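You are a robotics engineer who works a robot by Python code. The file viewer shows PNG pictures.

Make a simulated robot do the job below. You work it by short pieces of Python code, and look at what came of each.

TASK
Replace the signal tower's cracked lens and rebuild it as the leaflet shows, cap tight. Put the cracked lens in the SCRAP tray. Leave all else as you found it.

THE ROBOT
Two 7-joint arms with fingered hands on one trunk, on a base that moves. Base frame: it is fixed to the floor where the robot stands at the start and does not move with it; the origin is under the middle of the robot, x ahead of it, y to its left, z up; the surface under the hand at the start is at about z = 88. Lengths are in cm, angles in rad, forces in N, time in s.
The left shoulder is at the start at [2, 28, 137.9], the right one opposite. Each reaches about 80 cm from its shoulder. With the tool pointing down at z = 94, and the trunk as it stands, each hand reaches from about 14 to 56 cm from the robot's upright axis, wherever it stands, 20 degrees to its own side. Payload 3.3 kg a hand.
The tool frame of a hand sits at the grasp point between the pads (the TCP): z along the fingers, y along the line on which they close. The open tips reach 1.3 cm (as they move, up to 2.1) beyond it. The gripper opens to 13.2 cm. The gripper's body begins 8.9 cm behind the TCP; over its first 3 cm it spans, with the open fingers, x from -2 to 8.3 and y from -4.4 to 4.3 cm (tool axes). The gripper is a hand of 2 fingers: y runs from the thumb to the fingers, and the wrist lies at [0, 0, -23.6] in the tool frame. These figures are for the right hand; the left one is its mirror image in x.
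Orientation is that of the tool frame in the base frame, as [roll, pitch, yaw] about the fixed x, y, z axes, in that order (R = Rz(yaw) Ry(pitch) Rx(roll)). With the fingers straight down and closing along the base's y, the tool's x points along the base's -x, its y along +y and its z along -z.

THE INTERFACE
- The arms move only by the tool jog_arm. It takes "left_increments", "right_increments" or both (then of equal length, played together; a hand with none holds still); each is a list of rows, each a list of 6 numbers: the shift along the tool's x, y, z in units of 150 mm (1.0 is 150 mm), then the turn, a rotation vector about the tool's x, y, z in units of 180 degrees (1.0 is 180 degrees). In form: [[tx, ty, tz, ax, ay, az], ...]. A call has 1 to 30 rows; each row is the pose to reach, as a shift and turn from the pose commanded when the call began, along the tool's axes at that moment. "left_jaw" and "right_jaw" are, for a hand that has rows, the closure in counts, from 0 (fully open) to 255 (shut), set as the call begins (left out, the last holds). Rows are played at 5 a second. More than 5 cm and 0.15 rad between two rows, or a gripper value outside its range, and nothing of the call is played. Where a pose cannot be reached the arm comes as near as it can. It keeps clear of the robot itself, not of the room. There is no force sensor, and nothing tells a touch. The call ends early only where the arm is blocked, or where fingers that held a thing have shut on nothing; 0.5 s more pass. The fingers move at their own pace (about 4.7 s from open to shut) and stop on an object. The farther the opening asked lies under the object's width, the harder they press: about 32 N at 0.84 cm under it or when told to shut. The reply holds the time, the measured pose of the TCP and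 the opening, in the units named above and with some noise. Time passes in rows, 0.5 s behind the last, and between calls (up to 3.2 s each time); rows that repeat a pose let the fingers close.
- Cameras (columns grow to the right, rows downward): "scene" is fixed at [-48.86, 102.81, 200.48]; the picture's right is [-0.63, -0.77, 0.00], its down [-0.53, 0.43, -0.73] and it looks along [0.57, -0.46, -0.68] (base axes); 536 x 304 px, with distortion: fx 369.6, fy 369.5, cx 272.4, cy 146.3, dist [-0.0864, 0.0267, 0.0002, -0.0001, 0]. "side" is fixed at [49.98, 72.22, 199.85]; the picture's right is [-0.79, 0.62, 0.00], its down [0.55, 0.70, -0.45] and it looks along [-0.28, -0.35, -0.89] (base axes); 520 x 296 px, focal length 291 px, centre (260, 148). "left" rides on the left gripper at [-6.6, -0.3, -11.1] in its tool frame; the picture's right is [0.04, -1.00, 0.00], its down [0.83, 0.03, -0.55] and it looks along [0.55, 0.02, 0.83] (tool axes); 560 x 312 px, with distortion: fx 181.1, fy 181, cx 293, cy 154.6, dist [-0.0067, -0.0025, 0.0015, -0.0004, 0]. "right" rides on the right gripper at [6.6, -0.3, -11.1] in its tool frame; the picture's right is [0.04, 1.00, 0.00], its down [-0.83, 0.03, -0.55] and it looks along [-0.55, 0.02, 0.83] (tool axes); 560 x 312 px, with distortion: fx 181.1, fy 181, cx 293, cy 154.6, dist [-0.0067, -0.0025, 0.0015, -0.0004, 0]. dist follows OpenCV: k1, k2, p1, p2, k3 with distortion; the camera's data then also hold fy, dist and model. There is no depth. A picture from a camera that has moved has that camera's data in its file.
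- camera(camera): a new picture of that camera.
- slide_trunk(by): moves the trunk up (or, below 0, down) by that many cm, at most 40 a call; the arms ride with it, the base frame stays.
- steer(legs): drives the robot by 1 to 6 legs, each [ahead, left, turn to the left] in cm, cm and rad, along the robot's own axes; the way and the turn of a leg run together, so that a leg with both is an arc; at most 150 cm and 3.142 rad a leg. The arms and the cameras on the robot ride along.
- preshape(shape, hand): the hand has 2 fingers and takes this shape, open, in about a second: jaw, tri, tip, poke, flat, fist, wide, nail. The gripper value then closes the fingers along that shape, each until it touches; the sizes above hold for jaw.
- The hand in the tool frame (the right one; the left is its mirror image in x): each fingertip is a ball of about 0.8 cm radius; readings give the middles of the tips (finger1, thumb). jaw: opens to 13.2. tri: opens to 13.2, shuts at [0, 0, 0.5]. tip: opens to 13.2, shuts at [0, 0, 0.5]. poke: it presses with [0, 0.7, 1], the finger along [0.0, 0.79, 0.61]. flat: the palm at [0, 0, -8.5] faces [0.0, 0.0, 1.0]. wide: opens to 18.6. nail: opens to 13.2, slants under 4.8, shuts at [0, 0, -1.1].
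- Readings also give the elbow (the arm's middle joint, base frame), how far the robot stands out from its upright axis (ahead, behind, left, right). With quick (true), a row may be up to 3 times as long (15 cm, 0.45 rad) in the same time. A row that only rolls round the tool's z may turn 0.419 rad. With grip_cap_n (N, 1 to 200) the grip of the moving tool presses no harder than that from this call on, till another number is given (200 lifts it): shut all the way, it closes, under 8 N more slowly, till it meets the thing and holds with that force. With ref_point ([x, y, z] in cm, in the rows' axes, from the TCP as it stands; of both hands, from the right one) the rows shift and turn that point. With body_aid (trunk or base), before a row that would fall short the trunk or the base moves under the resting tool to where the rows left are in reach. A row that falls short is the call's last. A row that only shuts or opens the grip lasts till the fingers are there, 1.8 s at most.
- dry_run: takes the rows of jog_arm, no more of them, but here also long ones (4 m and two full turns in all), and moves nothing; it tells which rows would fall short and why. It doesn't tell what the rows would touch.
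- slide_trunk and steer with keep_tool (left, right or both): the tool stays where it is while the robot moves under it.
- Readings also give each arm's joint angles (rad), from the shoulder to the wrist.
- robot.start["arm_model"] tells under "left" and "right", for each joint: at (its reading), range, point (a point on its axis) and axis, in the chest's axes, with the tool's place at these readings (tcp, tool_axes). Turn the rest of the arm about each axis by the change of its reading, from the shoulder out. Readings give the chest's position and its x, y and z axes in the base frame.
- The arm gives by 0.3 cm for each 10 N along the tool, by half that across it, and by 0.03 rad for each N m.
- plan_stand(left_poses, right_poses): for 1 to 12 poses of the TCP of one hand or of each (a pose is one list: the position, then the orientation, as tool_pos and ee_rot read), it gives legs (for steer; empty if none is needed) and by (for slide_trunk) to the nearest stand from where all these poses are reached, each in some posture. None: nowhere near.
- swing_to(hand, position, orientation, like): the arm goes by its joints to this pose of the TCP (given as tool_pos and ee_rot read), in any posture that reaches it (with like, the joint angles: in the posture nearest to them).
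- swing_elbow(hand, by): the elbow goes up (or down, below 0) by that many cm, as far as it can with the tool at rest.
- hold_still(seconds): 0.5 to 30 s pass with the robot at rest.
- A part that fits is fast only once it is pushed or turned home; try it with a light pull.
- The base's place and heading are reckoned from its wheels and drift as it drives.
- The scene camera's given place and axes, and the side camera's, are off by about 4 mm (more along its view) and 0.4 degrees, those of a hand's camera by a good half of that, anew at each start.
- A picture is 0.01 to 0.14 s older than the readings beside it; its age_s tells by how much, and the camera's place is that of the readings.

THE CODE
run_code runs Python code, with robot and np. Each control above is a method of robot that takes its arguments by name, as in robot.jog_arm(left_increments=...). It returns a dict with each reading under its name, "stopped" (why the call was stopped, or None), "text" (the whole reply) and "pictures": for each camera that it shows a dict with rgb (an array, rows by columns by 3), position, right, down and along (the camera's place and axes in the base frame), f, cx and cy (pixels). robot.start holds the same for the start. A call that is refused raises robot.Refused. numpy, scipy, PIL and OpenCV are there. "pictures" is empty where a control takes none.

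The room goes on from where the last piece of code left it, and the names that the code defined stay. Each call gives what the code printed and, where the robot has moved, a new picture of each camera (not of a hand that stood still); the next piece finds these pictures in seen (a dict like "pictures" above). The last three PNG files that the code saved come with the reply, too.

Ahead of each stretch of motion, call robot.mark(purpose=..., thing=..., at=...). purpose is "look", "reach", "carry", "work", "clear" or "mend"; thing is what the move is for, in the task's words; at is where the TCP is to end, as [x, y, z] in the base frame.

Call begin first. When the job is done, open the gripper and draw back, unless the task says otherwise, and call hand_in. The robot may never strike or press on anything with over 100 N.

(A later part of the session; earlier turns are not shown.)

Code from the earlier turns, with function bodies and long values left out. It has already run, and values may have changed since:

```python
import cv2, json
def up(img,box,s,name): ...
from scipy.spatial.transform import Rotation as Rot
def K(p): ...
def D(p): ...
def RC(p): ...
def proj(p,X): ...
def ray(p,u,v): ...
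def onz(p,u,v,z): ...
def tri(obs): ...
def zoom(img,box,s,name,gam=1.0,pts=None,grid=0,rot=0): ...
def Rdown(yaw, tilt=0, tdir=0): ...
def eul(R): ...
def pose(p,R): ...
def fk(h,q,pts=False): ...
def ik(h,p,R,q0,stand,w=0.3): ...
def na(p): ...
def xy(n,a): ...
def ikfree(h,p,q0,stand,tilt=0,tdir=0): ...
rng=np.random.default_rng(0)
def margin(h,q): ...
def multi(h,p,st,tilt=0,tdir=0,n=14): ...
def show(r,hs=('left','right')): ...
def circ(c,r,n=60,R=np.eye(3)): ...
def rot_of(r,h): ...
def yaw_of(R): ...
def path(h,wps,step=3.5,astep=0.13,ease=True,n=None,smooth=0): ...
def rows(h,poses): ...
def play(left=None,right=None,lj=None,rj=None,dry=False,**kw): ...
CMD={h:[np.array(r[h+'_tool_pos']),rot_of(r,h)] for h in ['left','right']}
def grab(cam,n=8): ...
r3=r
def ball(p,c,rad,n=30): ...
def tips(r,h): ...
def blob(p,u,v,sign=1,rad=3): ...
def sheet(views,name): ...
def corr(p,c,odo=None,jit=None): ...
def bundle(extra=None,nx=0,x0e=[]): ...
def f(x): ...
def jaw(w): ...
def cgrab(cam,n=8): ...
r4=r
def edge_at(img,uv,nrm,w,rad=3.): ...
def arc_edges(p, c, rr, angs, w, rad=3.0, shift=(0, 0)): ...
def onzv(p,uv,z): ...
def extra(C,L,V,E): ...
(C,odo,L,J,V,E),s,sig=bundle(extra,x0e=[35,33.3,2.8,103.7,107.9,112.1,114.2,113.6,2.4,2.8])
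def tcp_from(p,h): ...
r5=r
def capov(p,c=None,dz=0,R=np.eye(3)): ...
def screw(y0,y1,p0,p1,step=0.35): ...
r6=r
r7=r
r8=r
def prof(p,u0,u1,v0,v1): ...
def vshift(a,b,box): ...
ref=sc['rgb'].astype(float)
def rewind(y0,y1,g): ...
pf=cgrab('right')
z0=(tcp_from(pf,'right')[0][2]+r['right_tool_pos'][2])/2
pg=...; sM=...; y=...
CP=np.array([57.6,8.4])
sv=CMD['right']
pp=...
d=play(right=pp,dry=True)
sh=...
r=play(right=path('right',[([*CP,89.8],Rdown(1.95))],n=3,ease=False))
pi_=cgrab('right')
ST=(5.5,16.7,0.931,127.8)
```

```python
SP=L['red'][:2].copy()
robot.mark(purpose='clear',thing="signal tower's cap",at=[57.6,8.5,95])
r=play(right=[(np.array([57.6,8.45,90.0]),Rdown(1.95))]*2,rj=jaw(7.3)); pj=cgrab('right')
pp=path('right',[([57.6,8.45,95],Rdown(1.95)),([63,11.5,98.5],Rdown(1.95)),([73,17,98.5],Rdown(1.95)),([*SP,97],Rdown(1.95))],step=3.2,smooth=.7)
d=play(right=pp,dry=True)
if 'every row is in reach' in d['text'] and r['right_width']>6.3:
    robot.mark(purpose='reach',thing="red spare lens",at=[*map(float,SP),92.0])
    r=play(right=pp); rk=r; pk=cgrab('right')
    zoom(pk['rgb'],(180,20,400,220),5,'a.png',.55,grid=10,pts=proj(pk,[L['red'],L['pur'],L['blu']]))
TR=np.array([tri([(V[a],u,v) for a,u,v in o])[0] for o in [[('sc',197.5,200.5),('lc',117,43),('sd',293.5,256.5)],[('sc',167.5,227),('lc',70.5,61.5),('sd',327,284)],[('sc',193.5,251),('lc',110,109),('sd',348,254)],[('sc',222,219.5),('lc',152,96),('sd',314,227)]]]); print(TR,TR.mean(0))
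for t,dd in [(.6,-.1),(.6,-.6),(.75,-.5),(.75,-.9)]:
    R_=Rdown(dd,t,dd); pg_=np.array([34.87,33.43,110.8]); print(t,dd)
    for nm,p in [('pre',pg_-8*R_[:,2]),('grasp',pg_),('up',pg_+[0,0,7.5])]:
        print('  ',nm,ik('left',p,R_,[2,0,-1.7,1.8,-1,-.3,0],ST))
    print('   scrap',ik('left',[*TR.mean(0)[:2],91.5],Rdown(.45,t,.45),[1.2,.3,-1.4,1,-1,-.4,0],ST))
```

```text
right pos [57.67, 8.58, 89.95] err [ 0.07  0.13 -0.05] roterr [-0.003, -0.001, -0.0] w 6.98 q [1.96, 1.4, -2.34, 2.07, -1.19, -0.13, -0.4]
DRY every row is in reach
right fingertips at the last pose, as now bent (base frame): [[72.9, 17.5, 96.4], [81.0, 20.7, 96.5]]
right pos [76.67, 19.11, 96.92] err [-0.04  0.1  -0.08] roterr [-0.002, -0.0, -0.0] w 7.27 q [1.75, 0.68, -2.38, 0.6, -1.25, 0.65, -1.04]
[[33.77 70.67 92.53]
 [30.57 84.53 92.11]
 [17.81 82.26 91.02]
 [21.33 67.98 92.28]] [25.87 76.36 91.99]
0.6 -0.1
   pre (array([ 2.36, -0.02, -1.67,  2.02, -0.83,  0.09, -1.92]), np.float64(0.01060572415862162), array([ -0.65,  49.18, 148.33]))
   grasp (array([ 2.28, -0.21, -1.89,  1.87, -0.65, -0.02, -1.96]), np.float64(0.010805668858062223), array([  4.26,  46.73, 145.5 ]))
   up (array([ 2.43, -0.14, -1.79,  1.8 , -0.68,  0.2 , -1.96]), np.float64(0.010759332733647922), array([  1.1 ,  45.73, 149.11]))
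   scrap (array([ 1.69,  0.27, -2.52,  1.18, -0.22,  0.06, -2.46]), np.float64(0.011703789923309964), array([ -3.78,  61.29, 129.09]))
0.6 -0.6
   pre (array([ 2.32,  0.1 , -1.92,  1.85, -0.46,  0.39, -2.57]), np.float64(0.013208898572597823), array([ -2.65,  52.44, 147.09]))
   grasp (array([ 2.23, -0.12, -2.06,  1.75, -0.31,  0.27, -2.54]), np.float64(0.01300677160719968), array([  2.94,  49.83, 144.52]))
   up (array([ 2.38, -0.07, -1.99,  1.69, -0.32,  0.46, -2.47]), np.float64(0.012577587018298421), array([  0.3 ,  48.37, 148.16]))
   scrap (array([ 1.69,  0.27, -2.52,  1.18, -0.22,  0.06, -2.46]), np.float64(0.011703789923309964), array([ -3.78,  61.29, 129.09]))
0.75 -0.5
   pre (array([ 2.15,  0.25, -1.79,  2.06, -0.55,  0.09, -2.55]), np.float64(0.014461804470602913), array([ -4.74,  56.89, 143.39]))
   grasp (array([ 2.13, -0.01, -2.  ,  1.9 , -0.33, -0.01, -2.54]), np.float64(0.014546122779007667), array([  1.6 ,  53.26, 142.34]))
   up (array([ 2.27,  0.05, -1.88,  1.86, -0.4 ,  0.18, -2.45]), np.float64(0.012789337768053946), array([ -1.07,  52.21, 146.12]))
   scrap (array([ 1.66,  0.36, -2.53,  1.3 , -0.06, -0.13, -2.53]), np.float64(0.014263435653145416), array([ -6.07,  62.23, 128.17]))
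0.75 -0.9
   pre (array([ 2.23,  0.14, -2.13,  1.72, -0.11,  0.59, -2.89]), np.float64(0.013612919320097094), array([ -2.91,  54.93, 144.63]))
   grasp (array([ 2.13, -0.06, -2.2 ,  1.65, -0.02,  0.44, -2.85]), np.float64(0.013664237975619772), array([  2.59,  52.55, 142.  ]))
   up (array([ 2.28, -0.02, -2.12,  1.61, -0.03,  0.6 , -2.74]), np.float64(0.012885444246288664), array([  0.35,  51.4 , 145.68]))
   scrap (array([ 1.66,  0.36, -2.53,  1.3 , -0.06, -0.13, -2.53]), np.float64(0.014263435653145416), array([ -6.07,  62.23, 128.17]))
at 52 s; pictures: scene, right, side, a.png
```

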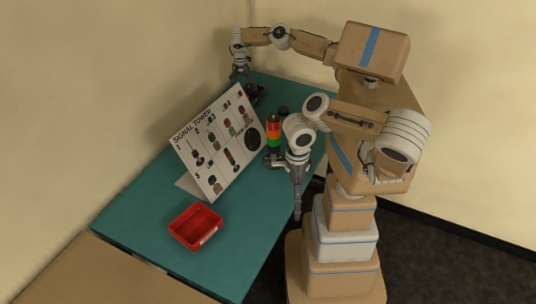

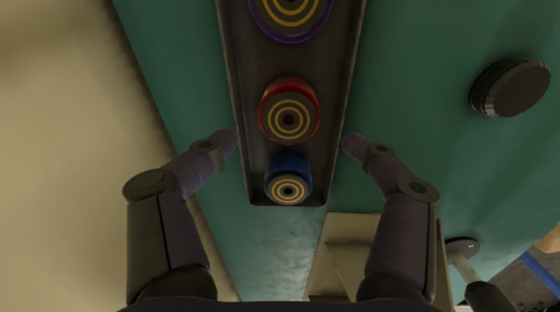

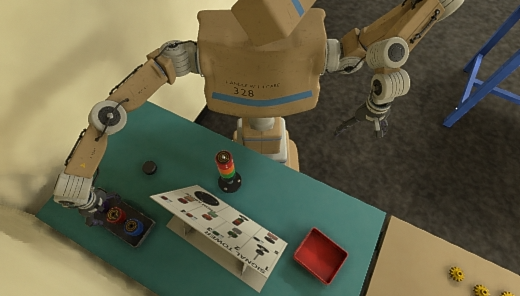

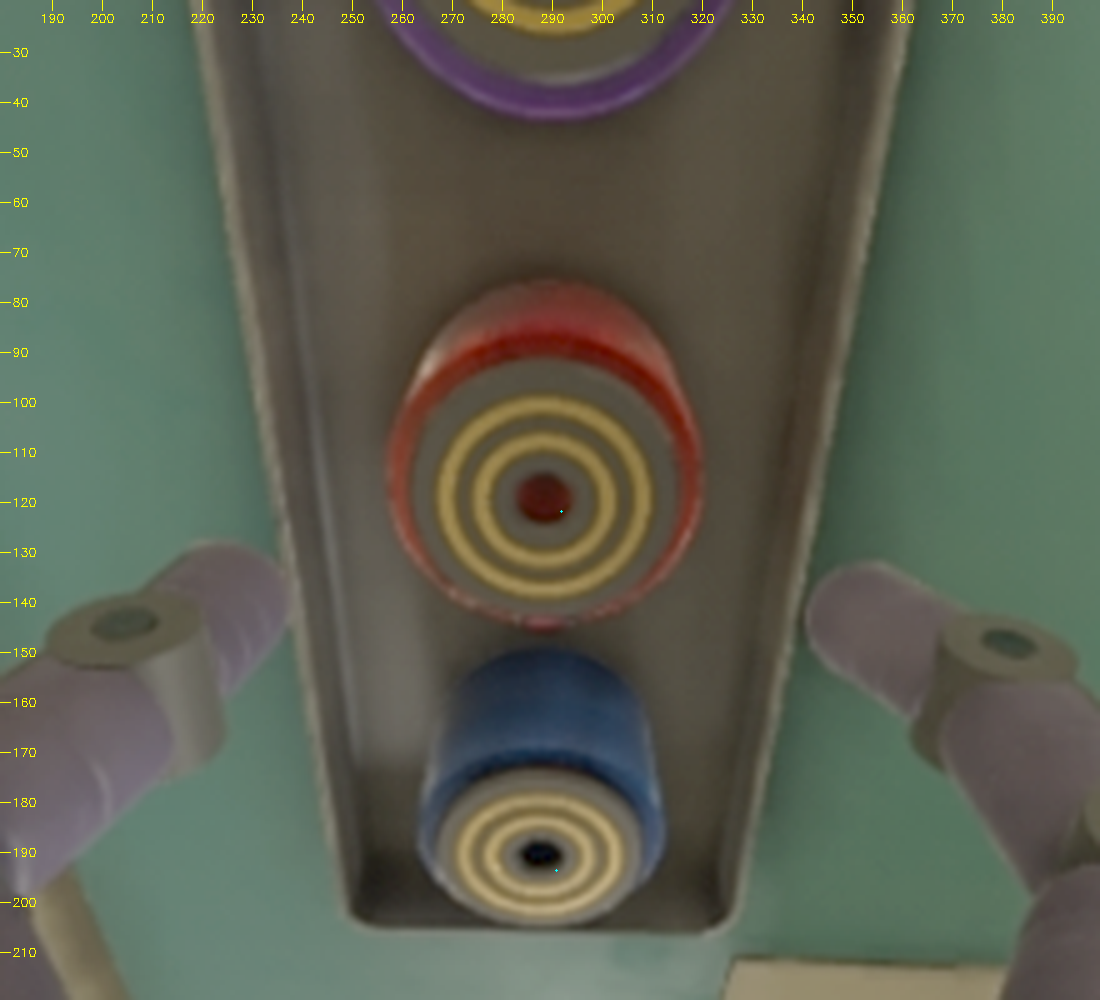

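```python
qL0=np.array(rk['left_joint angles']); Rb=Rot.from_euler('z',ST[2]).as_matrix(); ob=np.array([ST[0],ST[1],ST[3]])
def sim(q0,q1):
    for t in np.linspace(0,1,9):
        p,R,pts=fk('left',q0+(q1-q0)*t,True); print('   ',Rb@p+ob,'n,a',na(Rb@p+ob),'wrist',Rb@pts[5]+ob,'elbow',Rb@pts[3]+ob)
for p,R_ in [([15,44,123],Rdown(-.2,.7,-.2)),([22,39,124],Rdown(-.3,.7,-.3))]:
    for q0 in ([2,0,-1.7,1.8,-1,-.3,-2],[1.2,.5,-1.4,2,-.5,-.8,-2],[.7,.3,-1.2,2,.3,-1.2,-2]):
        q,e,el=ik('left',p,R_,q0,ST); print(p,q,round(e,2),el); sim(qL0,q)
CMD['left']=[np.mean([x['left_tool_pos'] for x in (r3,r4,r5,r6,r7,r8)],0),Rot.from_matrix([rot_of(x,'left') for x in (r3,r4,r5,r6,r7,r8)]).mean().as_matrix()]
R_=Rdown(-.3,.7,-.3); d=play(left=path('left',[(np.array([34.87,33.43,110.8])-8*R_[:,2],R_)]),dry=True)
```

```text
[15, 44, 123] [ 2.28  0.81 -1.42  2.47 -0.97  0.34 -2.22] 0.01 [-21.32  59.22 142.79]
    [ -2.85  55.98 120.69] n,a [20.39 52.22] wrist [ -3.08  55.72 144.33] elbow [-24.58  47.4  152.76]
    [ -5.41  58.91 122.59] n,a [19.26 55.93] wrist [-11.57  57.3  145.36] elbow [-32.84  45.59 149.03]
    [ -5.78  60.13 122.88] n,a [19.43 57.2 ] wrist [-17.38  58.19 143.38] elbow [-38.43  45.5  142.94]
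    [ -3.29  60.01 122.79] n,a [21.64 56.07] wrist [-19.22  59.02 140.23] elbow [-40.63  47.57 136.35]
    [  1.37  58.33 123.36] n,a [25.2  52.62] wrist [-17.22  59.51 137.92] elbow [-39.5   51.41 131.3 ]
    [  6.67  54.89 124.58] n,a [28.62 47.3 ] wrist [-12.73  58.77 137.51] elbow [-35.79  55.92 129.33]
    [ 11.13  50.21 125.45] n,a [30.76 41.21] wrist [ -7.52  56.16 138.7 ] elbow [-30.7   59.6  131.04]
    [ 13.92  45.88 124.91] n,a [31.53 36.11] wrist [ -3.02  51.87 140.28] elbow [-25.53  61.02 135.98]
    [ 15.01  44.   123.  ] n,a [31.75 33.95] wrist [  0.08  47.02 141.08] elbow [-21.32  59.22 142.79]
[15, 44, 123] [ 2.12  0.78 -1.19  2.47 -1.13  0.34 -2.21] 0.01 [-19.48  60.74 140.6 ]
    [ -2.85  55.98 120.69] n,a [20.39 52.22] wrist [ -3.08  55.72 144.33] elbow [-24.58  47.4  152.76]
    [ -5.37  58.77 122.46] n,a [19.24 55.79] wrist [-11.25  57.26 145.3 ] elbow [-32.62  45.94 149.03]
    [ -5.88  59.98 122.63] n,a [19.27 57.1 ] wrist [-16.9   58.13 143.46] elbow [-38.08  46.03 143.07]
    [ -3.71  59.93 122.33] n,a [21.23 56.17] wrist [-18.88  58.92 140.44] elbow [-40.29  48.08 136.57]
    [  0.6   58.49 122.57] n,a [24.57 53.08] wrist [-17.23  59.39 138.07] elbow [-39.23  51.78 131.36]
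    [  5.75  55.44 123.54] n,a [28.01 48.19] wrist [-13.07  58.79 137.45] elbow [-35.52  56.2  128.93]
    [ 10.32  51.1  124.48] n,a [30.4  42.36] wrist [ -7.98  56.41 138.46] elbow [-30.21  60.   129.97]
    [ 13.46  46.7  124.39] n,a [31.45 37.05] wrist [ -3.34  52.22 140.08] elbow [-24.52  61.83 134.22]
    [ 15.01  44.   123.  ] n,a [31.76 33.96] wrist [  0.08  47.03 141.08] elbow [-19.48  60.74 140.6 ]
[15, 44, 123] [ 2.11  0.78 -1.19  2.47 -1.13  0.34 -2.21] 0.01 [-19.47  60.75 140.59]
    [ -2.85  55.98 120.69] n,a [20.39 52.22] wrist [ -3.08  55.72 144.33] elbow [-24.58  47.4  152.76]
    [ -5.37  58.77 122.46] n,a [19.24 55.79] wrist [-11.25  57.26 145.3 ] elbow [-32.61  45.95 149.03]
    [ -5.88  59.98 122.63] n,a [19.27 57.1 ] wrist [-16.9   58.13 143.46] elbow [-38.07  46.04 143.07]
    [ -3.72  59.93 122.33] n,a [21.23 56.17] wrist [-18.87  58.92 140.44] elbow [-40.28  48.08 136.57]
    [  0.6   58.49 122.57] n,a [24.57 53.08] wrist [-17.23  59.39 138.07] elbow [-39.23  51.79 131.36]
    [  5.75  55.44 123.53] n,a [28.01 48.19] wrist [-13.07  58.79 137.45] elbow [-35.51  56.2  128.93]
    [ 10.32  51.11 124.47] n,a [30.4  42.36] wrist [ -7.98  56.41 138.46] elbow [-30.21  60.   129.96]
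    [ 13.46  46.7  124.38] n,a [31.45 37.05] wrist [ -3.34  52.22 140.07] elbow [-24.51  61.84 134.21]
    [ 15.01  44.   123.  ] n,a [31.76 33.96] wrist [  0.08  47.03 141.08] elbow [-19.47  60.75 140.59]
[22, 39, 124] [ 2.23  0.49 -1.39  2.27 -0.96  0.26 -2.23] 0.0 [-12.19  58.21 144.89]
    [ -2.85  55.98 120.69] n,a [20.39 52.22] wrist [ -3.08  55.72 144.33] elbow [-24.58  47.4  152.76]
    [ -4.67  59.48 122.89] n,a [20.17 56.15] wrist [-11.96  58.08 145.34] elbow [-33.32  46.32 148.24]
    [ -4.3   61.26 123.51] n,a [21.24 57.62] wrist [-17.68  59.76 142.94] elbow [-38.67  47.1  141.22]
    [ -0.84  61.43 123.87] n,a [24.46 56.35] wrist [-18.62  61.32 139.45] elbow [-39.84  50.11 134.04]
    [  5.03  59.46 125.12] n,a [29.   52.15] wrist [-15.04  62.15 137.33] elbow [-37.01  54.72 129.08]
    [ 11.53  54.92 127.09] n,a [33.07 45.34] wrist [ -8.71  60.96 137.71] elbow [-31.29  59.44 127.97]
    [ 16.92  48.44 128.3 ] n,a [35.32 37.22] wrist [ -1.89  56.93 139.85] elbow [-24.26  62.46 131.06]
    [ 20.34  42.15 127.26] n,a [35.85 30.08] wrist [  3.71  50.5  141.84] elbow [-17.51  62.28 137.35]
    [ 22.  39. 124.] n,a [36.08 26.52] wrist [  7.45  43.5  142.08] elbow [-12.19  58.21 144.89]
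[22, 39, 124] [ 2.11  0.46 -1.24  2.26 -1.11  0.24 -2.25] 0.01 [-10.6   59.26 142.86]
    [ -2.85  55.98 120.69] n,a [20.39 52.22] wrist [ -3.08  55.72 144.33] elbow [-24.58  47.4  152.76]
    [ -4.73  59.47 122.78] n,a [20.12 56.17] wrist [-11.79  58.08 145.3 ] elbow [-33.18  46.56 148.21]
    [ -4.54  61.3  123.21] n,a [21.04 57.75] wrist [-17.47  59.77 142.94] elbow [-38.47  47.45 141.24]
    [ -1.33  61.58 123.27] n,a [24.08 56.69] wrist [-18.57  61.32 139.44] elbow [-39.64  50.42 134.03]
    [  4.35  59.86 124.14] n,a [28.55 52.79] wrist [-15.24  62.2  137.16] elbow [-36.84  54.92 128.84]
    [ 10.85  55.69 125.86] n,a [32.77 46.32] wrist [ -9.08  61.2  137.3 ] elbow [-31.04  59.58 127.28]
    [ 16.43  49.49 127.21] n,a [35.31 38.38] wrist [ -2.25  57.4  139.34] elbow [-23.76  62.71 129.81]
    [ 20.11  43.05 126.69] n,a [36.02 30.99] wrist [  3.51  51.   141.53] elbow [-16.55  62.86 135.59]
    [ 22.  39. 124.] n,a [36.08 26.52] wrist [  7.45  43.5  142.07] elbow [-10.6   59.26 142.86]
[22, 39, 124] [ 2.15  0.47 -1.29  2.26 -1.07  0.25 -2.24] 0.01 [-11.12  58.98 143.49]
    [ -2.85  55.98 120.69] n,a [20.39 52.22] wrist [ -3.08  55.72 144.33] elbow [-24.58  47.4  152.76]
    [ -4.71  59.47 122.81] n,a [20.13 56.16] wrist [-11.84  58.08 145.31] elbow [-33.22  46.48 148.22]
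    [ -4.47  61.29 123.3 ] n,a [21.1  57.72] wrist [-17.53  59.76 142.95] elbow [-38.53  47.33 141.25]
    [ -1.19  61.54 123.45] n,a [24.19 56.59] wrist [-18.59  61.32 139.45] elbow [-39.71  50.32 134.05]
    [  4.55  59.75 124.44] n,a [28.69 52.61] wrist [-15.19  62.18 137.22] elbow [-36.91  54.84 128.93]
    [ 11.06  55.47 126.23] n,a [32.86 46.04] wrist [ -8.98  61.13 137.43] elbow [-31.14  59.52 127.5 ]
    [ 16.58  49.19 127.55] n,a [35.32 38.04] wrist [ -2.15  57.26 139.5 ] elbow [-23.94  62.63 130.19]
    [ 20.18  42.79 126.87] n,a [35.97 30.73] wrist [  3.56  50.85 141.62] elbow [-16.88  62.7  136.13]
    [ 22.    39.   123.99] n,a [36.08 26.52] wrist [  7.45  43.5  142.07] elbow [-11.12  58.98 143.49]
DRY left hand would fall short: row 6, 7, 8, 9, 10, 11, 12, 13 (row 6: joint 2 at its end (1 is at the shoulder); short by 0.9 cm and 0.035 rad; another posture of the arm reaches the last pose; with body_aid the robot looks for a place from which the rows are in reach)
left fingertips at the last pose, as now bent (base frame): [[32.4, 41.8, 116.6], [28.0, 27.6, 116.6]]
at 52 s; pictures: scene, side
```

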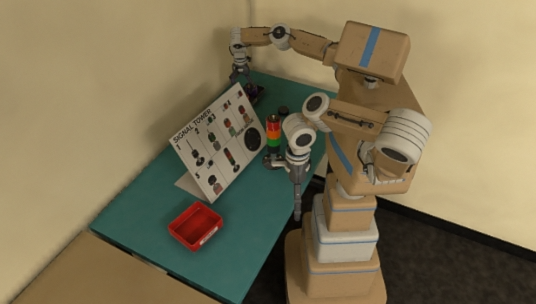

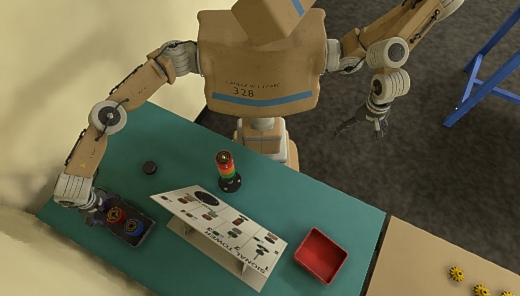

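```python
RL=Rdown(-.3,.7,-.3); GL=np.array([34.87,33.43,110.9])
pS=GL-15*RL[:,2]; q,e,el=ik('left',pS,RL,[2.15,.35,-1.45,2.2,-.95,.15,-2.25],ST); print(pS,q,e)
robot.mark(purpose='reach',thing='cracked red lens',at=[float(x) for x in GL])
r=robot.swing_to(hand='left',position=[float(x) for x in pS],orientation=eul(RL),like=[float(x) for x in q]); show(r); rl=r
CMD['left']=[pS,RL]
pl=cgrab('left'); print(tcp_from(pl,'left'))
def lensov(p,c=None,dz=0): 
    c=[34.87,33.43] if c is None else c
    return np.vstack([proj(p,circ([*c,z+dz],2.71)) for z in (103.69,107.86,111.84)]+[proj(p,[L[k] for k in ('sA','sB','sC')])])
zoom(pl['rgb'],(230,60,360,210),7,'a.png',.6,grid=10,pts=lensov(pl))
```

```text
[ 25.64  36.29 122.37] [ 2.2   0.32 -1.42  2.19 -0.96  0.15 -2.2 ] 0.0004994997393890547
Traceback (most recent call last):
  File "code40", line 5, in <module>
    r=robot.swing_to(hand='left',position=[float(x) for x in pS],orientation=eul(RL),like=[float(x) for x in q]); show(r); rl=r
Refused: it found no way there; nothing moved
at 52 s; pictures: scene, side
```

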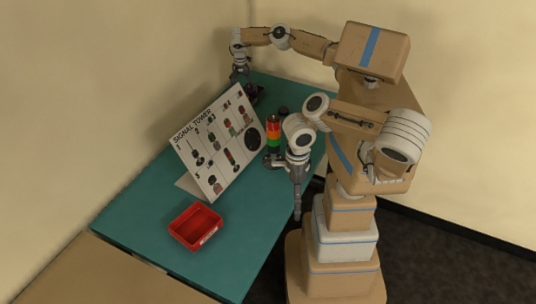

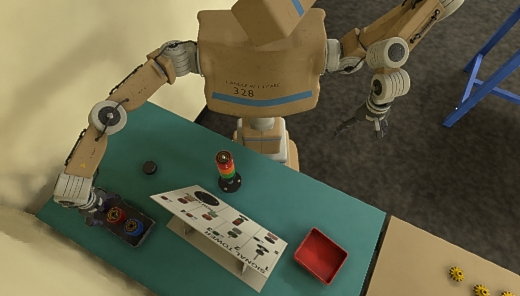

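```python
done=False
for pS,R_ in [([22,41,123],Rdown(-.2,.7,-.2)),([19,46,123],Rdown(0,.7,0)),([16,51,122],Rdown(.2,.7,.2)),([11,56,121],Rdown(.45,.6,.45))]:
    q,e,el=ik('left',pS,R_,[2.1,.5,-1.45,2.2,-.95,.15,-2.25],ST); print(pS,q,e)
    try:
        r=robot.swing_to(hand='left',position=[float(x) for x in pS],orientation=eul(R_),like=[float(x) for x in q]); done=True; break
    except robot.Refused as ex: print('refused',ex)
if done:
    show(r); rl=r; CMD['left']=[np.array(pS,float),R_]
    pl=cgrab('left'); print(tcp_from(pl,'left'))
def lensov(p,c=None,dz=0): 
    c=[34.87,33.43] if c is None else c
    return np.vstack([proj(p,circ([*c,z+dz],2.71)) for z in (103.69,107.86,111.84)]+[proj(p,[L[k] for k in ('sA','sB','sC')])])
if done: zoom(pl['rgb'],(200,40,460,240),5,'a.png',.6,grid=10,pts=lensov(pl))
```

```text
[22, 41, 123] [ 2.21  0.5  -1.41  2.29 -1.01  0.2  -2.17] 0.0010927248248332722
refused it found no way there; nothing moved
[19, 46, 123] [ 2.26  0.63 -1.42  2.38 -1.09  0.19 -2.05] 0.0022633948486027243
refused it found no way there; nothing moved
[16, 51, 122] [ 2.28  0.74 -1.47  2.44 -1.17  0.16 -1.95] 0.003313115014219038
refused it found no way there; nothing moved
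[11, 56, 121] [ 2.34  0.82 -1.52  2.44 -1.32  0.25 -1.86] 0.0038753019617490726
refused it found no way there; nothing moved
at 52 s; pictures: scene, side
```

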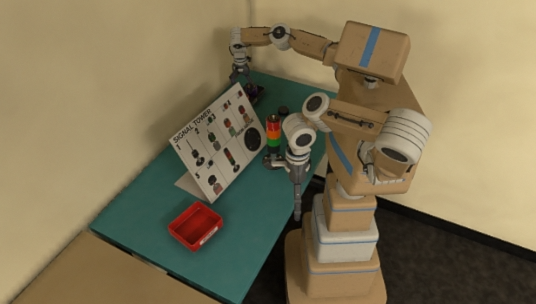

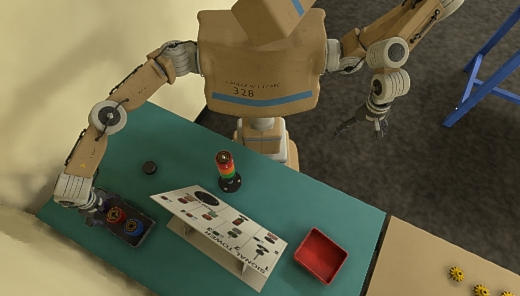

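```python
done=False
for pS,R_ in [([22,39,124],Rdown(-.3,.7,-.3)),([19,46,123],Rdown(0,.7,0))]:
    try:
        r=robot.swing_to(hand='left',position=[float(x) for x in pS],orientation=eul(R_)); done=True; break
    except robot.Refused as ex: print('refused',ex)
if done:
    show(r); rl=r; CMD['left']=[np.array(pS,float),R_]; print(r['left_elbow'])
    pl=cgrab('left'); print(tcp_from(pl,'left'))
    zoom(pl['rgb'],(200,40,460,240),5,'a.png',.6,grid=10,pts=lensov(pl))
```

```text
refused it found no way there; nothing moved
stopped: None clock 54.7
left [18.87, 46.09, 122.94] [3.136, 0.701, 3.14] w 13.2 q [-0.61, 2.52, 1.41, 2.4, -0.83, 0.2, -2.01]
right [76.82, 19.34, 97.01] [3.141, -0.002, -1.192] w 7.27 q [1.74, 0.67, -2.38, 0.59, -1.24, 0.65, -1.04]
[-18.87, 55.54, 148.26]
(array([ 18.89,  46.01, 123.  ]), array([[-0.77, -0.  ,  0.64],
       [-0.  ,  1.  ,  0.  ],
       [-0.64,  0.  , -0.77]]))
at 55 s; pictures: scene, left, side, a.png
```

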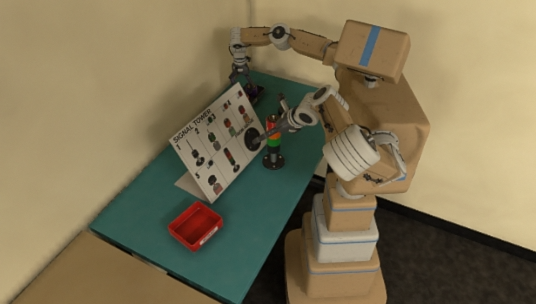

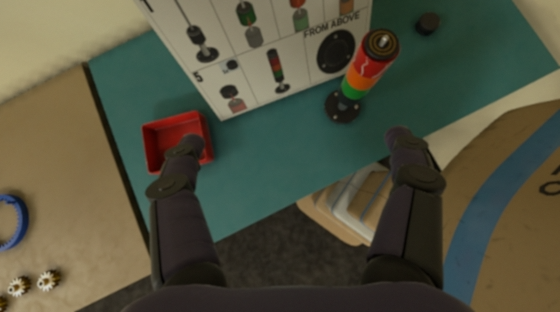

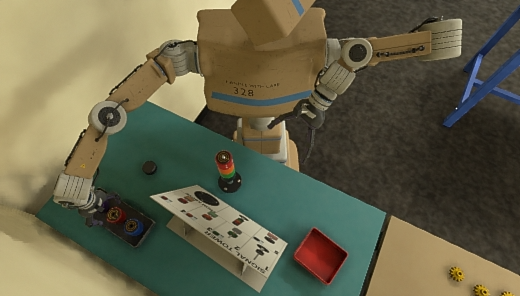

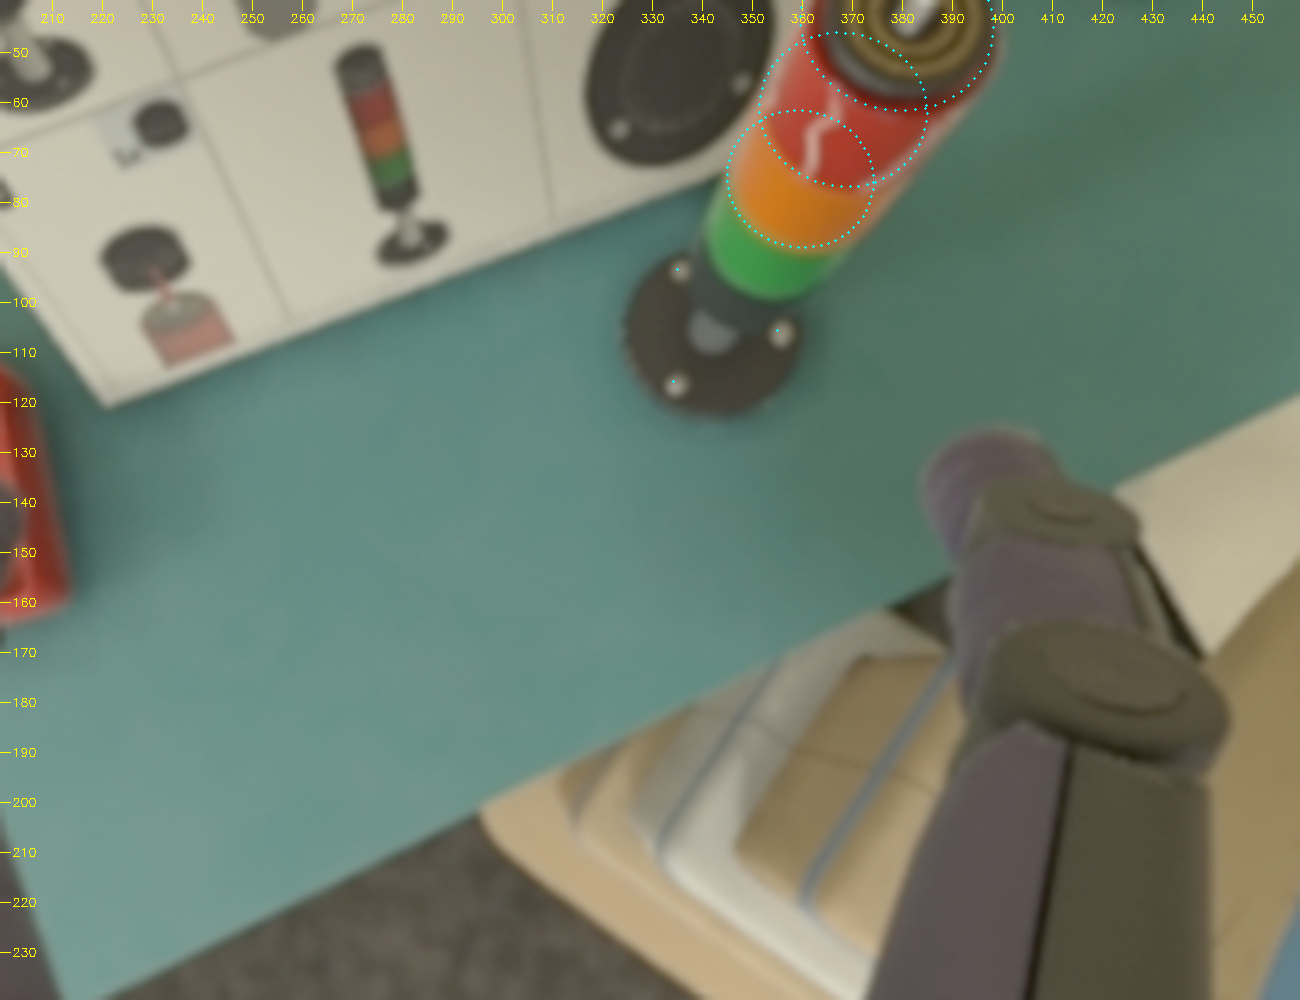

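```python
qL0=np.array(rl['left_joint angles'])
def simstats(q0,q1):
    P_=[];tips_=[];tl=[]
    for t in np.linspace(0,1,21):
        p,R=fk('left',q0+(q1-q0)*t); p=Rb@p+ob; R=Rb@R; P_.append(p); tips_+=[p+R@[0,8.3,1.3],p+R@[0,-8.3,1.3],p+R@[-9,0,-10]]; tl.append(np.arccos(-R[2,2]))
    P_=np.array(P_); line=P_[0]+np.linspace(0,1,21)[:,None]*(P_[-1]-P_[0]); tips_=np.array(tips_)
    return dict(dev=np.linalg.norm(P_-line,axis=1).max(),sink=min(P_[0,2],P_[-1,2])-P_[:,2].min(),minz=tips_[:,2].min(),length=np.linalg.norm(np.diff(P_,axis=0),axis=1).sum(),maxtilt=max(tl))
cands=[]
for t,dd,back in [(.7,-.3,14),(.9,-.3,15),(1.1,-.3,16),(1.1,-.6,16),(1.3,-.5,16)]:
    R_=Rdown(dd,t,dd); pS=GL-back*R_[:,2]; pS[2]=max(pS[2],120)
    for q0 in ([2.2,.3,-1.4,2.2,-.95,.15,-2.2],[1.5,.3,-1.2,2.2,-.6,-.6,-2.2],[.7,.3,-1.,2.2,.3,-1.3,-2.2],[.2,.3,-.8,2.2,.3,-1.5,-2.2]):
        q,e,el=ik('left',pS,R_,q0,ST); s_=simstats(qL0,q)
        print(t,dd,pS,q,round(e,2),el,{k:round(float(v),1) for k,v in s_.items()})
        if e<.1: cands.append((pS,R_,q,s_))
```

```text
0.7 -0.3 [ 26.25  36.1  121.61] [ 2.18  0.29 -1.43  2.18 -0.96  0.12 -2.21] 0.0 [ -6.38  56.72 144.67] {'dev': 32.1, 'sink': 0.0, 'minz': 120.6, 'length': 74.5, 'maxtilt': 1.4}
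0.7 -0.3 [ 26.25  36.1  121.61] [ 2.04  0.26 -1.27  2.17 -1.14  0.09 -2.23] 0.01 [ -4.61  57.81 141.88] {'dev': 33.0, 'sink': 0.0, 'minz': 120.6, 'length': 75.1, 'maxtilt': 1.3}
0.7 -0.3 [ 26.25  36.1  121.61] [ 2.06  0.27 -1.28  2.17 -1.12  0.1  -2.23] 0.01 [ -4.79  57.73 142.14] {'dev': 32.9, 'sink': 0.0, 'minz': 120.6, 'length': 75.0, 'maxtilt': 1.3}
0.7 -0.3 [ 26.25  36.1  121.61] [ 1.91  0.21 -1.1   2.16 -1.33  0.06 -2.25] 0.01 [ -2.53  58.3  138.91] {'dev': 33.9, 'sink': 0.0, 'minz': 120.6, 'length': 76.7, 'maxtilt': 1.3}
0.9 -0.3 [ 23.64  36.9  120.22] [ 2.04  0.49 -1.43  2.47 -0.87 -0.17 -2.21] 0.0 [-10.5   60.49 140.56] {'dev': 29.8, 'sink': 0.0, 'minz': 119.4, 'length': 67.4, 'maxtilt': 1.4}
0.9 -0.3 [ 23.64  36.9  120.22] [ 1.92  0.47 -1.27  2.47 -1.02 -0.16 -2.21] 0.0 [ -9.19  61.29 138.03] {'dev': 30.3, 'sink': 0.0, 'minz': 119.4, 'length': 67.6, 'maxtilt': 1.3}
0.9 -0.3 [ 23.64  36.9  120.22] [ 1.94  0.47 -1.3   2.47 -0.99 -0.16 -2.21] 0.01 [ -9.44  61.18 138.49] {'dev': 30.2, 'sink': 0.0, 'minz': 119.4, 'length': 67.5, 'maxtilt': 1.3}
0.9 -0.3 [ 23.64  36.9  120.22] [ 1.8   0.43 -1.12  2.47 -1.17 -0.16 -2.2 ] 0.01 [ -7.67  61.71 135.51] {'dev': 30.7, 'sink': 0.0, 'minz': 119.4, 'length': 68.2, 'maxtilt': 1.3}
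1.1 -0.3 [ 21.25  37.64 120.  ] [ 2.33  0.61 -2.12  2.47 -0.13 -0.23 -2.58] 3.61 [-16.11  58.85 144.35] {'dev': 27.0, 'sink': 0.0, 'minz': 119.6, 'length': 64.4, 'maxtilt': 1.6}
1.1 -0.3 [ 21.25  37.64 120.  ] [ 2.31  0.62 -2.09  2.47 -0.16 -0.23 -2.58] 3.62 [-16.16  59.16 143.87] {'dev': 27.1, 'sink': 0.0, 'minz': 119.6, 'length': 64.1, 'maxtilt': 1.5}
1.1 -0.3 [ 21.25  37.64 120.  ] [ 2.31  0.62 -2.09  2.47 -0.16 -0.23 -2.58] 3.62 [-16.15  59.13 143.92] {'dev': 27.1, 'sink': 0.0, 'minz': 119.6, 'length': 64.2, 'maxtilt': 1.6}
1.1 -0.3 [ 21.25  37.64 120.  ] [ 2.27  0.64 -2.04  2.47 -0.2  -0.23 -2.58] 3.62 [-16.23  59.63 143.14] {'dev': 27.3, 'sink': 0.0, 'minz': 119.6, 'length': 63.7, 'maxtilt': 1.5}
1.1 -0.6 [ 23.1   41.48 120.  ] [ 2.01  0.8  -1.88  2.28 -0.26  0.18 -2.96] 0.06 [-18.88  62.4  136.63] {'dev': 26.4, 'sink': 0.0, 'minz': 119.4, 'length': 57.7, 'maxtilt': 1.4}
1.1 -0.6 [ 23.1   41.48 120.  ] [ 1.99  0.81 -1.86  2.28 -0.28  0.18 -2.96] 0.08 [-18.88  62.48 136.36] {'dev': 26.5, 'sink': 0.0, 'minz': 119.4, 'length': 57.7, 'maxtilt': 1.4}
1.1 -0.6 [ 23.1   41.48 120.  ] [ 1.99  0.81 -1.85  2.28 -0.28  0.18 -2.96] 0.09 [-18.88  62.5  136.3 ] {'dev': 26.5, 'sink': 0.0, 'minz': 119.4, 'length': 57.7, 'maxtilt': 1.4}
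1.1 -0.6 [ 23.1   41.48 120.  ] [ 1.97  0.81 -1.82  2.28 -0.3   0.18 -2.96] 0.13 [-18.88  62.6  135.95] {'dev': 26.5, 'sink': 0.0, 'minz': 119.5, 'length': 57.7, 'maxtilt': 1.4}
1.3 -0.5 [ 21.34  40.82 120.  ] [ 0.84  0.42 -0.23  2.47 -1.43 -0.01 -2.96] 1.61 [-11.71  58.91 112.13] {'dev': 28.7, 'sink': 2.5, 'minz': 115.7, 'length': 63.6, 'maxtilt': 1.3}
1.3 -0.5 [ 21.34  40.82 120.  ] [ 0.84  0.42 -0.23  2.47 -1.43 -0.01 -2.96] 1.61 [-11.71  58.91 112.13] {'dev': 28.7, 'sink': 2.5, 'minz': 115.7, 'length': 63.6, 'maxtilt': 1.3}
1.3 -0.5 [ 21.34  40.82 120.  ] [ 0.84  0.43 -0.25  2.47 -1.4  -0.01 -2.96] 1.62 [-12.07  59.1  112.33] {'dev': 28.5, 'sink': 2.3, 'minz': 115.8, 'length': 63.2, 'maxtilt': 1.3}
1.3 -0.5 [ 21.34  40.82 120.  ] [ 0.84  0.42 -0.24  2.47 -1.42 -0.01 -2.96] 1.62 [-11.85  58.98 112.21] {'dev': 28.6, 'sink': 2.4, 'minz': 115.7, 'length': 63.5, 'maxtilt': 1.3}
at 55 s; pictures: none, as the robot has not moved
```

```python
import time
def dry(h,poses): return robot.dry_run(**{h+'_increments':rows(h,poses)})['text'].split('\n')[0]
def via_from_q(q):
    p,R=fk('left',np.array(q,float)); U,_,Vt=np.linalg.svd(Rb@R); return Rb@p+ob,U@Vt
RL=Rdown(-.3,.8,-.3); pre=(GL-9*RL[:,2],RL)
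t0=time.time()
for q in ([-.6,1.57,1.0,2.4,-.8,0,-2.1],[-.3,1.2,.3,2.4,-.6,-.3,-2.1],[0,1.57,.4,2.4,-.9,.2,-2.1],[0,.9,-.2,2.3,-.5,-.5,-2.1],[-.6,1.57,.6,2.4,-.5,.6,-2.1],[.5,.9,-.5,1.8,-.5,-.3,-2.1]):
    v=via_from_q(q); pp=path('left',[v,pre],n=24,ease=False)
    print(q,v[0],v[1][:,2],'\n   ',dry('left',pp),round(time.time()-t0,1))
```

```text
[-0.6, 1.57, 1.0, 2.4, -0.8, 0, -2.1] [  6.84  66.14 120.5 ] [ 0.84  0.27 -0.48] 
    left hand would fall short: row 14, 15, 16, 17, 18, 19, 20, 21, 22, 23, 24 (row 14: joint 4 at its end (1 is at the shoulder); short by 1.8 cm and 0.052 rad; another posture of the arm reaches the last pose; with body_aid the robot looks for a place from which the rows are in reach) 0.6
[-0.3, 1.2, 0.3, 2.4, -0.6, -0.3, -2.1] [  6.86  67.39 110.49] [ 0.85  0.36 -0.39] 
    left hand would fall short: row 3, 4, 5, 6, 7, 8, 9, 10, 11, 12, 13, 14, 15, 16, 17, 18, 19, 20, 21, 22, 23, 24 (row 3: joint 4 at its end (1 is at the shoulder); short by 2.1 cm and 0.105 rad; another posture of the arm reaches the last pose; with body_aid the robot looks for a place from which the rows are in reach) 1.1
[0, 1.57, 0.4, 2.4, -0.9, 0.2, -2.1] [  5.37  62.05 116.93] [ 0.79  0.09 -0.6 ] 
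    left hand would fall short: row 14, 15, 16, 17, 18, 19, 20, 21, 22, 23, 24 (row 14: joint 4 at its end (1 is at the shoulder); short by 2.5 cm and 0.087 rad; another posture of the arm reaches the last pose; with body_aid the robot looks for a place from which the rows are in reach) 1.8
[0, 0.9, -0.2, 2.3, -0.5, -0.5, -2.1] [ 13.7   64.75 104.39] [ 0.86  0.35 -0.36] 
    left hand would fall short: row 4, 5, 6, 12, 13, 22, 23, 24 (row 4: joint 2, 4 at its end (1 is at the shoulder); short by 1.7 cm and 0.122 rad; another posture of the arm reaches the last pose; with body_aid the robot looks for a place from which the rows are in reach) 2.7
[-0.6, 1.57, 0.6, 2.4, -0.5, 0.6, -2.1] [  6.55  48.27 115.24] [ 0.78 -0.49 -0.4 ] 
    left hand would fall short: row 21, 22, 23, 24 (row 21: joint 2 at its end (1 is at the shoulder); short by 0.4 cm and 0.017 rad; another posture of the arm reaches the last pose; with body_aid the robot looks for a place from which the rows are in reach) 3.4
[0.5, 0.9, -0.5, 1.8, -0.5, -0.3, -2.1] [ 17.02  78.05 105.33] [ 0.84  0.4  -0.35] 
    left hand would fall short: row 22, 23, 24 (row 22: joint 1, 2 at its end (1 is at the shoulder); short by 1.5 cm and 0.07 rad; another posture of the arm reaches the last pose; with body_aid the robot looks for a place from which the rows are in reach) 4.6
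at 55 s; pictures: scene, side
```

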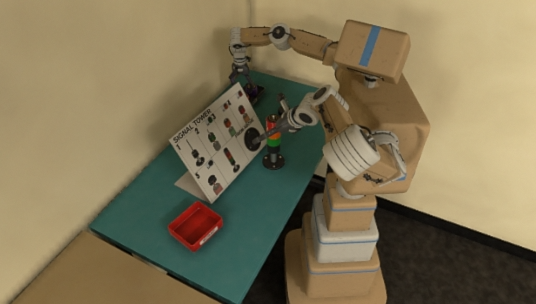

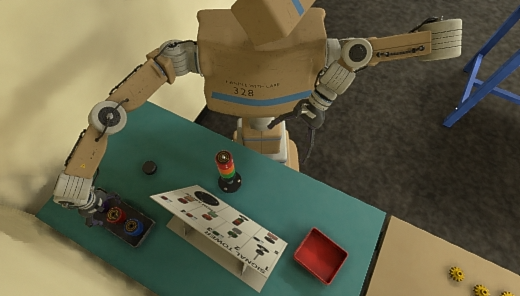

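```python
from scipy.optimize import minimize
qPrev=np.array(rk['left_joint angles'])
print('earlier',simstats(qPrev,np.array([2.34,.82,-1.52,2.44,-1.32,.25,-1.86])),simstats(qPrev,np.array([2.21,.5,-1.41,2.29,-1.01,.2,-2.17])))
def cost(q,verbose=False):
    P_=[];R_s=[]
    for t in np.linspace(0,1,7):
        p,R=fk('left',qL0+(q-qL0)*t); P_.append(Rb@p+ob); R_s.append(Rb@R)
    P_=np.array(P_); line=P_[0]+np.linspace(0,1,7)[:,None]*(P_[-1]-P_[0]); dev=np.linalg.norm(P_-line,axis=1).max()
    ln=np.linalg.norm(np.diff(P_,axis=0),axis=1).sum()+np.linalg.norm(P_[-1]-pre[0]); ang=np.linalg.norm(cv2.Rodrigues(R_s[-1].T@RL)[0])
    front=((P_-ob)@Rb)[:,0].min()
    if verbose: print('  len',round(ln,1),'dev',round(dev,1),'ang',round(ang,2),'end',P_[-1],R_s[-1][:,2],'front',round(front,1))
    return ln+15*ang+5*max(0,dev-13)+5*max(0,113-P_[:,2].min())+5*max(0,22-front)
best=[]
for q2max,q1r in [(1.35,(-1,0.3)),(1.1,(-1,.5)),(1.1,(.5,1.3)),(.9,(1.2,2.3))]:
    bs=[q1r,(.2,q2max),(-2.3,1.5),(1.2,2.38),(-1.3,1.3),(-1.5,1.5),(-2.85,0)]
    s_=min([minimize(cost,[rng.uniform(*b) for b in bs],bounds=bs,method='SLSQP',options=dict(maxiter=40)) for i in range(3)],key=lambda s:s.fun)
    print(s_.x,round(s_.fun,1)); cost(s_.x,True); best.append(s_.x)
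```

```text
earlier {'dev': np.float64(10.458268005234578), 'sink': np.float64(1.0753841673258364), 'minz': np.float64(113.25971566802019), 'length': np.float64(30.031464141569625), 'maxtilt': np.float64(0.8074700493647327)} {'dev': np.float64(13.73510800689823), 'sink': np.float64(0.0), 'minz': np.float64(116.73888351291205), 'length': np.float64(44.10933987806064), 'maxtilt': np.float64(1.067979945206615)}
[-0.43  1.35  0.47  2.38 -0.32  0.59 -2.85] 52.7
  len 40.4 dev 4.3 ang 0.82 end [  8.42  51.38 122.76] [ 0.92 -0.38 -0.06] front 29.6
[-0.34  1.1   0.31  2.38 -0.33  0.57 -2.85] 59.4
  len 43.1 dev 6.4 ang 1.09 end [  8.66  51.61 122.96] [ 0.93 -0.32  0.15] front 29.9
[ 0.5   1.1  -0.96  2.38  0.23  0.37 -2.85] 65.8
  len 45.1 dev 13.0 ang 1.38 end [ 16.16  46.16 125.7 ] [ 0.84 -0.36  0.41] front 30.0
[ 1.2   0.9  -2.3   2.38  1.14  0.47 -2.85] 72.7
  len 47.2 dev 13.0 ang 1.7 end [ 14.43  44.01 125.08] [ 0.76 -0.25  0.6 ] front 27.2
at 55 s; pictures: none, as the robot has not moved
```

```python
okp=None
for q in ([-.43,1.35,.47,2.35,-.32,.59,-2.8],[-.34,1.1,.31,2.35,-.33,.57,-2.8],[-.5,1.1,.2,2.3,-.3,.5,-2.7],[-.3,.8,.0,2.3,-.3,.3,-2.7]):
    v=via_from_q(q); pp=path('left',[v,pre],n=24,ease=False); tx=dry('left',pp)
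    print(q,v[0],v[1][:,2],'\n   ',tx)
    if 'every row' in tx and okp is None: okp=v
done=False
if okp is None:
  for q in ([-.3,1.15,.2,2.33,-.4,.45,-2.7],[-.34,1.1,.31,2.35,-.33,.57,-2.8],[-.1,.9,-.1,2.3,-.3,.2,-2.6]):
    pS,R_=via_from_q(q); print(q,pS,simstats(qL0,np.array(q)))
    try:
        r=robot.swing_to(hand='left',position=[float(x) for x in pS],orientation=eul(R_),like=[float(x) for x in q]); done=True; break
    except robot.Refused as ex: print('refused',ex)
if done:
    show(r); rl=r; CMD['left']=[np.array(pS,float),R_]; print(r['left_elbow'])
    print(dry('left',path('left',[pre,(GL,RL),(GL+[0,0,7],RL)])))
```

```text
[-0.43, 1.35, 0.47, 2.35, -0.32, 0.59, -2.8] [  8.39  52.69 122.58] [ 0.93 -0.36 -0.06] 
    left hand would fall short: row 16, 17, 18 (row 16: joint 4 at its end (1 is at the shoulder); short by 0.8 cm and 0.017 rad; another posture of the arm reaches the last pose; with body_aid the robot looks for a place from which the rows are in reach)
[-0.34, 1.1, 0.31, 2.35, -0.33, 0.57, -2.8] [  8.64  53.03 122.58] [ 0.95 -0.29  0.14] 
    left hand would fall short: row 4, 5, 6, 7, 17, 18, 19, 20, 21 (row 4: joint 4 at its end (1 is at the shoulder); short by 0.9 cm and 0.087 rad; another posture of the arm reaches the last pose; with body_aid the robot looks for a place from which the rows are in reach)
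[-0.5, 1.1, 0.2, 2.3, -0.3, 0.5, -2.7] [  8.45  53.77 114.16] [ 0.98 -0.2   0.04] 
    left hand would fall short: row 3, 4, 5, 6, 7, 8, 17, 18, 19, 20, 21, 22 (row 3: joint 4 at its end (1 is at the shoulder); short by 0.6 cm and 0.052 rad; another posture of the arm reaches the last pose; with body_aid the robot looks for a place from which the rows are in reach)
[-0.3, 0.8, 0.0, 2.3, -0.3, 0.3, -2.7] [ 12.76  55.52 115.4 ] [ 0.98 -0.01  0.21] 
    left hand would fall short: row 3, 4, 5, 6, 7, 11, 12, 13, 14, 22, 23, 24 (row 3: joint 4 at its end (1 is at the shoulder); short by 0.5 cm and 0.052 rad; another posture of the arm reaches the last pose; with body_aid the robot looks for a place from which the rows are in reach)
[-0.3, 1.15, 0.2, 2.33, -0.4, 0.45, -2.7] [  9.96  53.97 117.38] {'dev': np.float64(8.061506314977857), 'sink': np.float64(0.006897745882270101), 'minz': np.float64(111.08725351216947), 'length': np.float64(21.135329131144516), 'maxtilt': np.float64(1.560418861509965)}
stopped: None clock 57.7
left [10.06, 54.08, 117.48] [-1.584, 0.716, -1.832] w 13.2 q [-0.34, 1.22, 0.19, 2.35, -0.31, 0.44, -2.69]
right [76.75, 19.4, 96.82] [-3.141, -0.005, -1.195] w 7.27 q [1.74, 0.67, -2.39, 0.59, -1.24, 0.66, -1.04]
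[-38.19, 50.78, 117.71]
left hand would fall short: row 8, 9, 10, 11, 12, 13, 14, 15 (row 8: joint 1, 2 at its end (1 is at the shoulder); short by 0.6 cm and 0.035 rad; another posture of the arm reaches the last pose; with body_aid the robot looks for a place from which the rows are in reach)
at 58 s; pictures: scene, left, side
```

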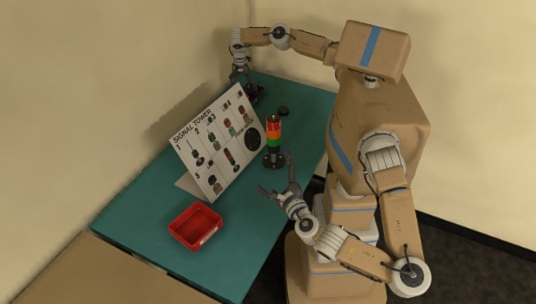

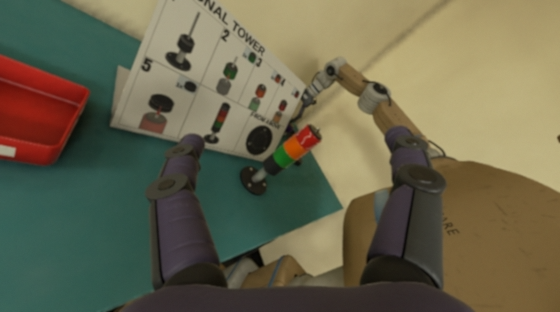

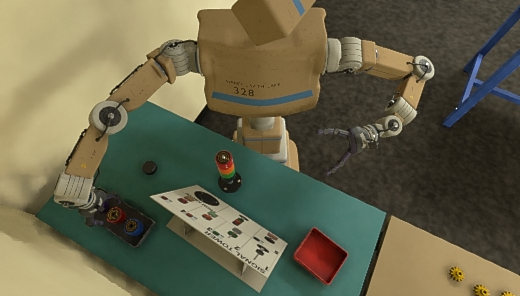

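```python
SC=np.array([25.9,76.2,91.6])
for t,dd in [(1.0,-.4),(1.0,-.7),(1.1,-.4),(1.1,-.7),(1.2,-.5)]:
    R_=Rdown(dd,t,dd); Rs=Rdown(.3,t,.3)
    for tv in (1.35,):
        Rv=Rdown(dd,tv,dd)
        w=[(GL-13*Rv[:,2],Rv),(GL-6*R_[:,2],R_),(GL,R_),(GL+[0,0,7],R_),(np.array([23,56,113]),Rdown(0,t,0)),(SC+[0,0,9],Rs),(SC,Rs)]
        print(t,dd,dry('left',w))
```

```text
1.0 -0.4 left hand would fall short: row 1, 2 (row 1: joint 7 at its end (1 is at the shoulder); short by 12.6 cm and 0.559 rad; another posture of the arm reaches the last pose; with body_aid the robot looks for a place from which the rows are in reach)
1.0 -0.7 left hand would fall short: row 1, 2, 3, 4, 5, 6, 7 (row 1: joint 2, 7 at its end (1 is at the shoulder); short by 8.3 cm and 0.419 rad; another posture of the arm reaches the last pose; with body_aid the robot looks for a place from which the rows are in reach)
1.1 -0.4 left hand would fall short: row 1, 2 (row 1: joint 7 at its end (1 is at the shoulder); short by 12.6 cm and 0.559 rad; another posture of the arm reaches the last pose; with body_aid the robot looks for a place from which the rows are in reach)
1.1 -0.7 left hand would fall short: row 1, 2, 3, 4, 5, 6, 7 (row 1: joint 2, 7 at its end (1 is at the shoulder); short by 8.3 cm and 0.419 rad; another posture of the arm reaches the last pose; with body_aid the robot looks for a place from which the rows are in reach)
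1.2 -0.5 left hand would fall short: row 1, 2, 3, 4, 5, 6 (row 1: joint 7 at its end (1 is at the shoulder); short by 12.9 cm and 0.611 rad; another posture of the arm reaches the last pose; with body_aid the robot looks for a place from which the rows are in reach)
at 58 s; pictures: scene, side
```

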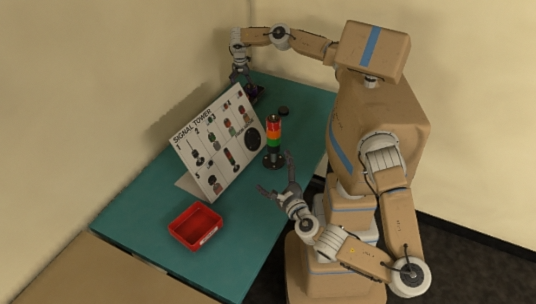

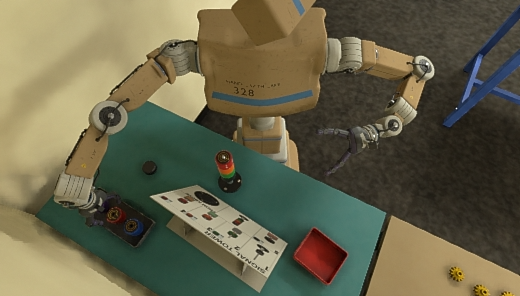

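```python
qL0=np.array(rl['left_joint angles']); opts=[]
for t,dd in [(.9,-.1),(1.0,-.2),(1.0,-.35),(1.1,-.1),(1.1,-.25)]:
    R_=Rdown(dd,t,dd); Rs=Rdown(.45,t,.45); pP=GL-6*R_[:,2]
    q,e,el=ik('left',pP,R_,[1.2,.1,-1.1,2.1,-.5,-.6,-2.4],ST)
    vias=[via_from_q(qL0+(q-qL0)*k) for k in (.33,.66)]
    tail=[(pP,R_),(GL,R_),(GL+[0,0,7],R_),(np.array([23,56,113]),Rdown(0.15,t,0.15)),(SC+[0,0,9],Rs),(SC,Rs)]
    print(t,dd,q,round(e,2),el,[v[0] for v in vias])
    print('   direct:',dry('left',path('left',tail[:1])+tail[1:]))
    print('   via   :',dry('left',path('left',vias+tail[:1])+tail[1:]))
```

```text
0.9 -0.1 [ 1.83  0.03 -1.41  2.3  -1.24 -0.55 -1.91] 0.01 [  2.5   56.02 135.95] [array([ 20.21,  48.76, 119.86]), array([ 27.84,  34.24, 120.4 ])]
   direct: left hand would fall short: row 3, 4, 5, 6, 7, 8, 9, 10, 11, 12 (row 3: joint 4 at its end (1 is at the shoulder); short by 0.5 cm and 0.017 rad; another posture of the arm reaches the last pose; with body_aid the robot looks for a place from which the rows are in reach)
   via   : every row is in reach
1.0 -0.2 [ 1.64  0.19 -1.38  2.36 -1.09 -0.66 -2.25] 0.01 [ -0.57  59.5  130.46] [array([ 19.49,  49.89, 118.4 ]), array([ 27.52,  37.6 , 118.83])]
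   direct: left hand would fall short: row 4, 5, 6, 7, 8, 9, 10, 11 (row 4: joint 4 at its end (1 is at the shoulder); short by 2.1 cm and 0.07 rad; another posture of the arm reaches the last pose; with body_aid the robot looks for a place from which the rows are in reach)
   via   : every row is in reach
1.0 -0.35 [ 1.5   0.32 -1.3   2.28 -0.96 -0.47 -2.64] 0.0 [ -3.9   61.35 126.8 ] [array([ 18.55,  51.21, 118.31]), array([ 27.01,  40.61, 118.97])]
   direct: every row is in reach
   via   : every row is in reach
1.1 -0.1 [ 1.7   0.08 -1.53  2.44 -1.14 -0.93 -1.97] 0.02 [  1.89  57.6  132.  ] [array([ 20.43,  48.76, 117.57]), array([ 27.88,  35.38, 117.25])]
   direct: left hand would fall short: row 3, 4, 5, 6, 7, 8, 9, 10, 11, 12 (row 3: joint 4 at its end (1 is at the shoulder); short by 0.5 cm and 0.017 rad; another posture of the arm reaches the last pose; with body_aid the robot looks for a place from which the rows are in reach)
   via   : every row is in reach
1.1 -0.25 [ 1.42  0.31 -1.34  2.39 -0.92 -0.74 -2.6 ] 0.0 [ -3.85  61.11 124.36] [array([ 18.76,  51.1 , 117.2 ]), array([ 27.01,  40.62, 117.37])]
   direct: left hand would fall short: row 4, 5, 6, 7, 8, 9 (row 4: joint 4 at its end (1 is at the shoulder); short by 1.9 cm and 0.052 rad; another posture of the arm reaches the last pose; with body_aid the robot looks for a place from which the rows are in reach)
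   via   : every row is in reach
at 58 s; pictures: scene, side
```

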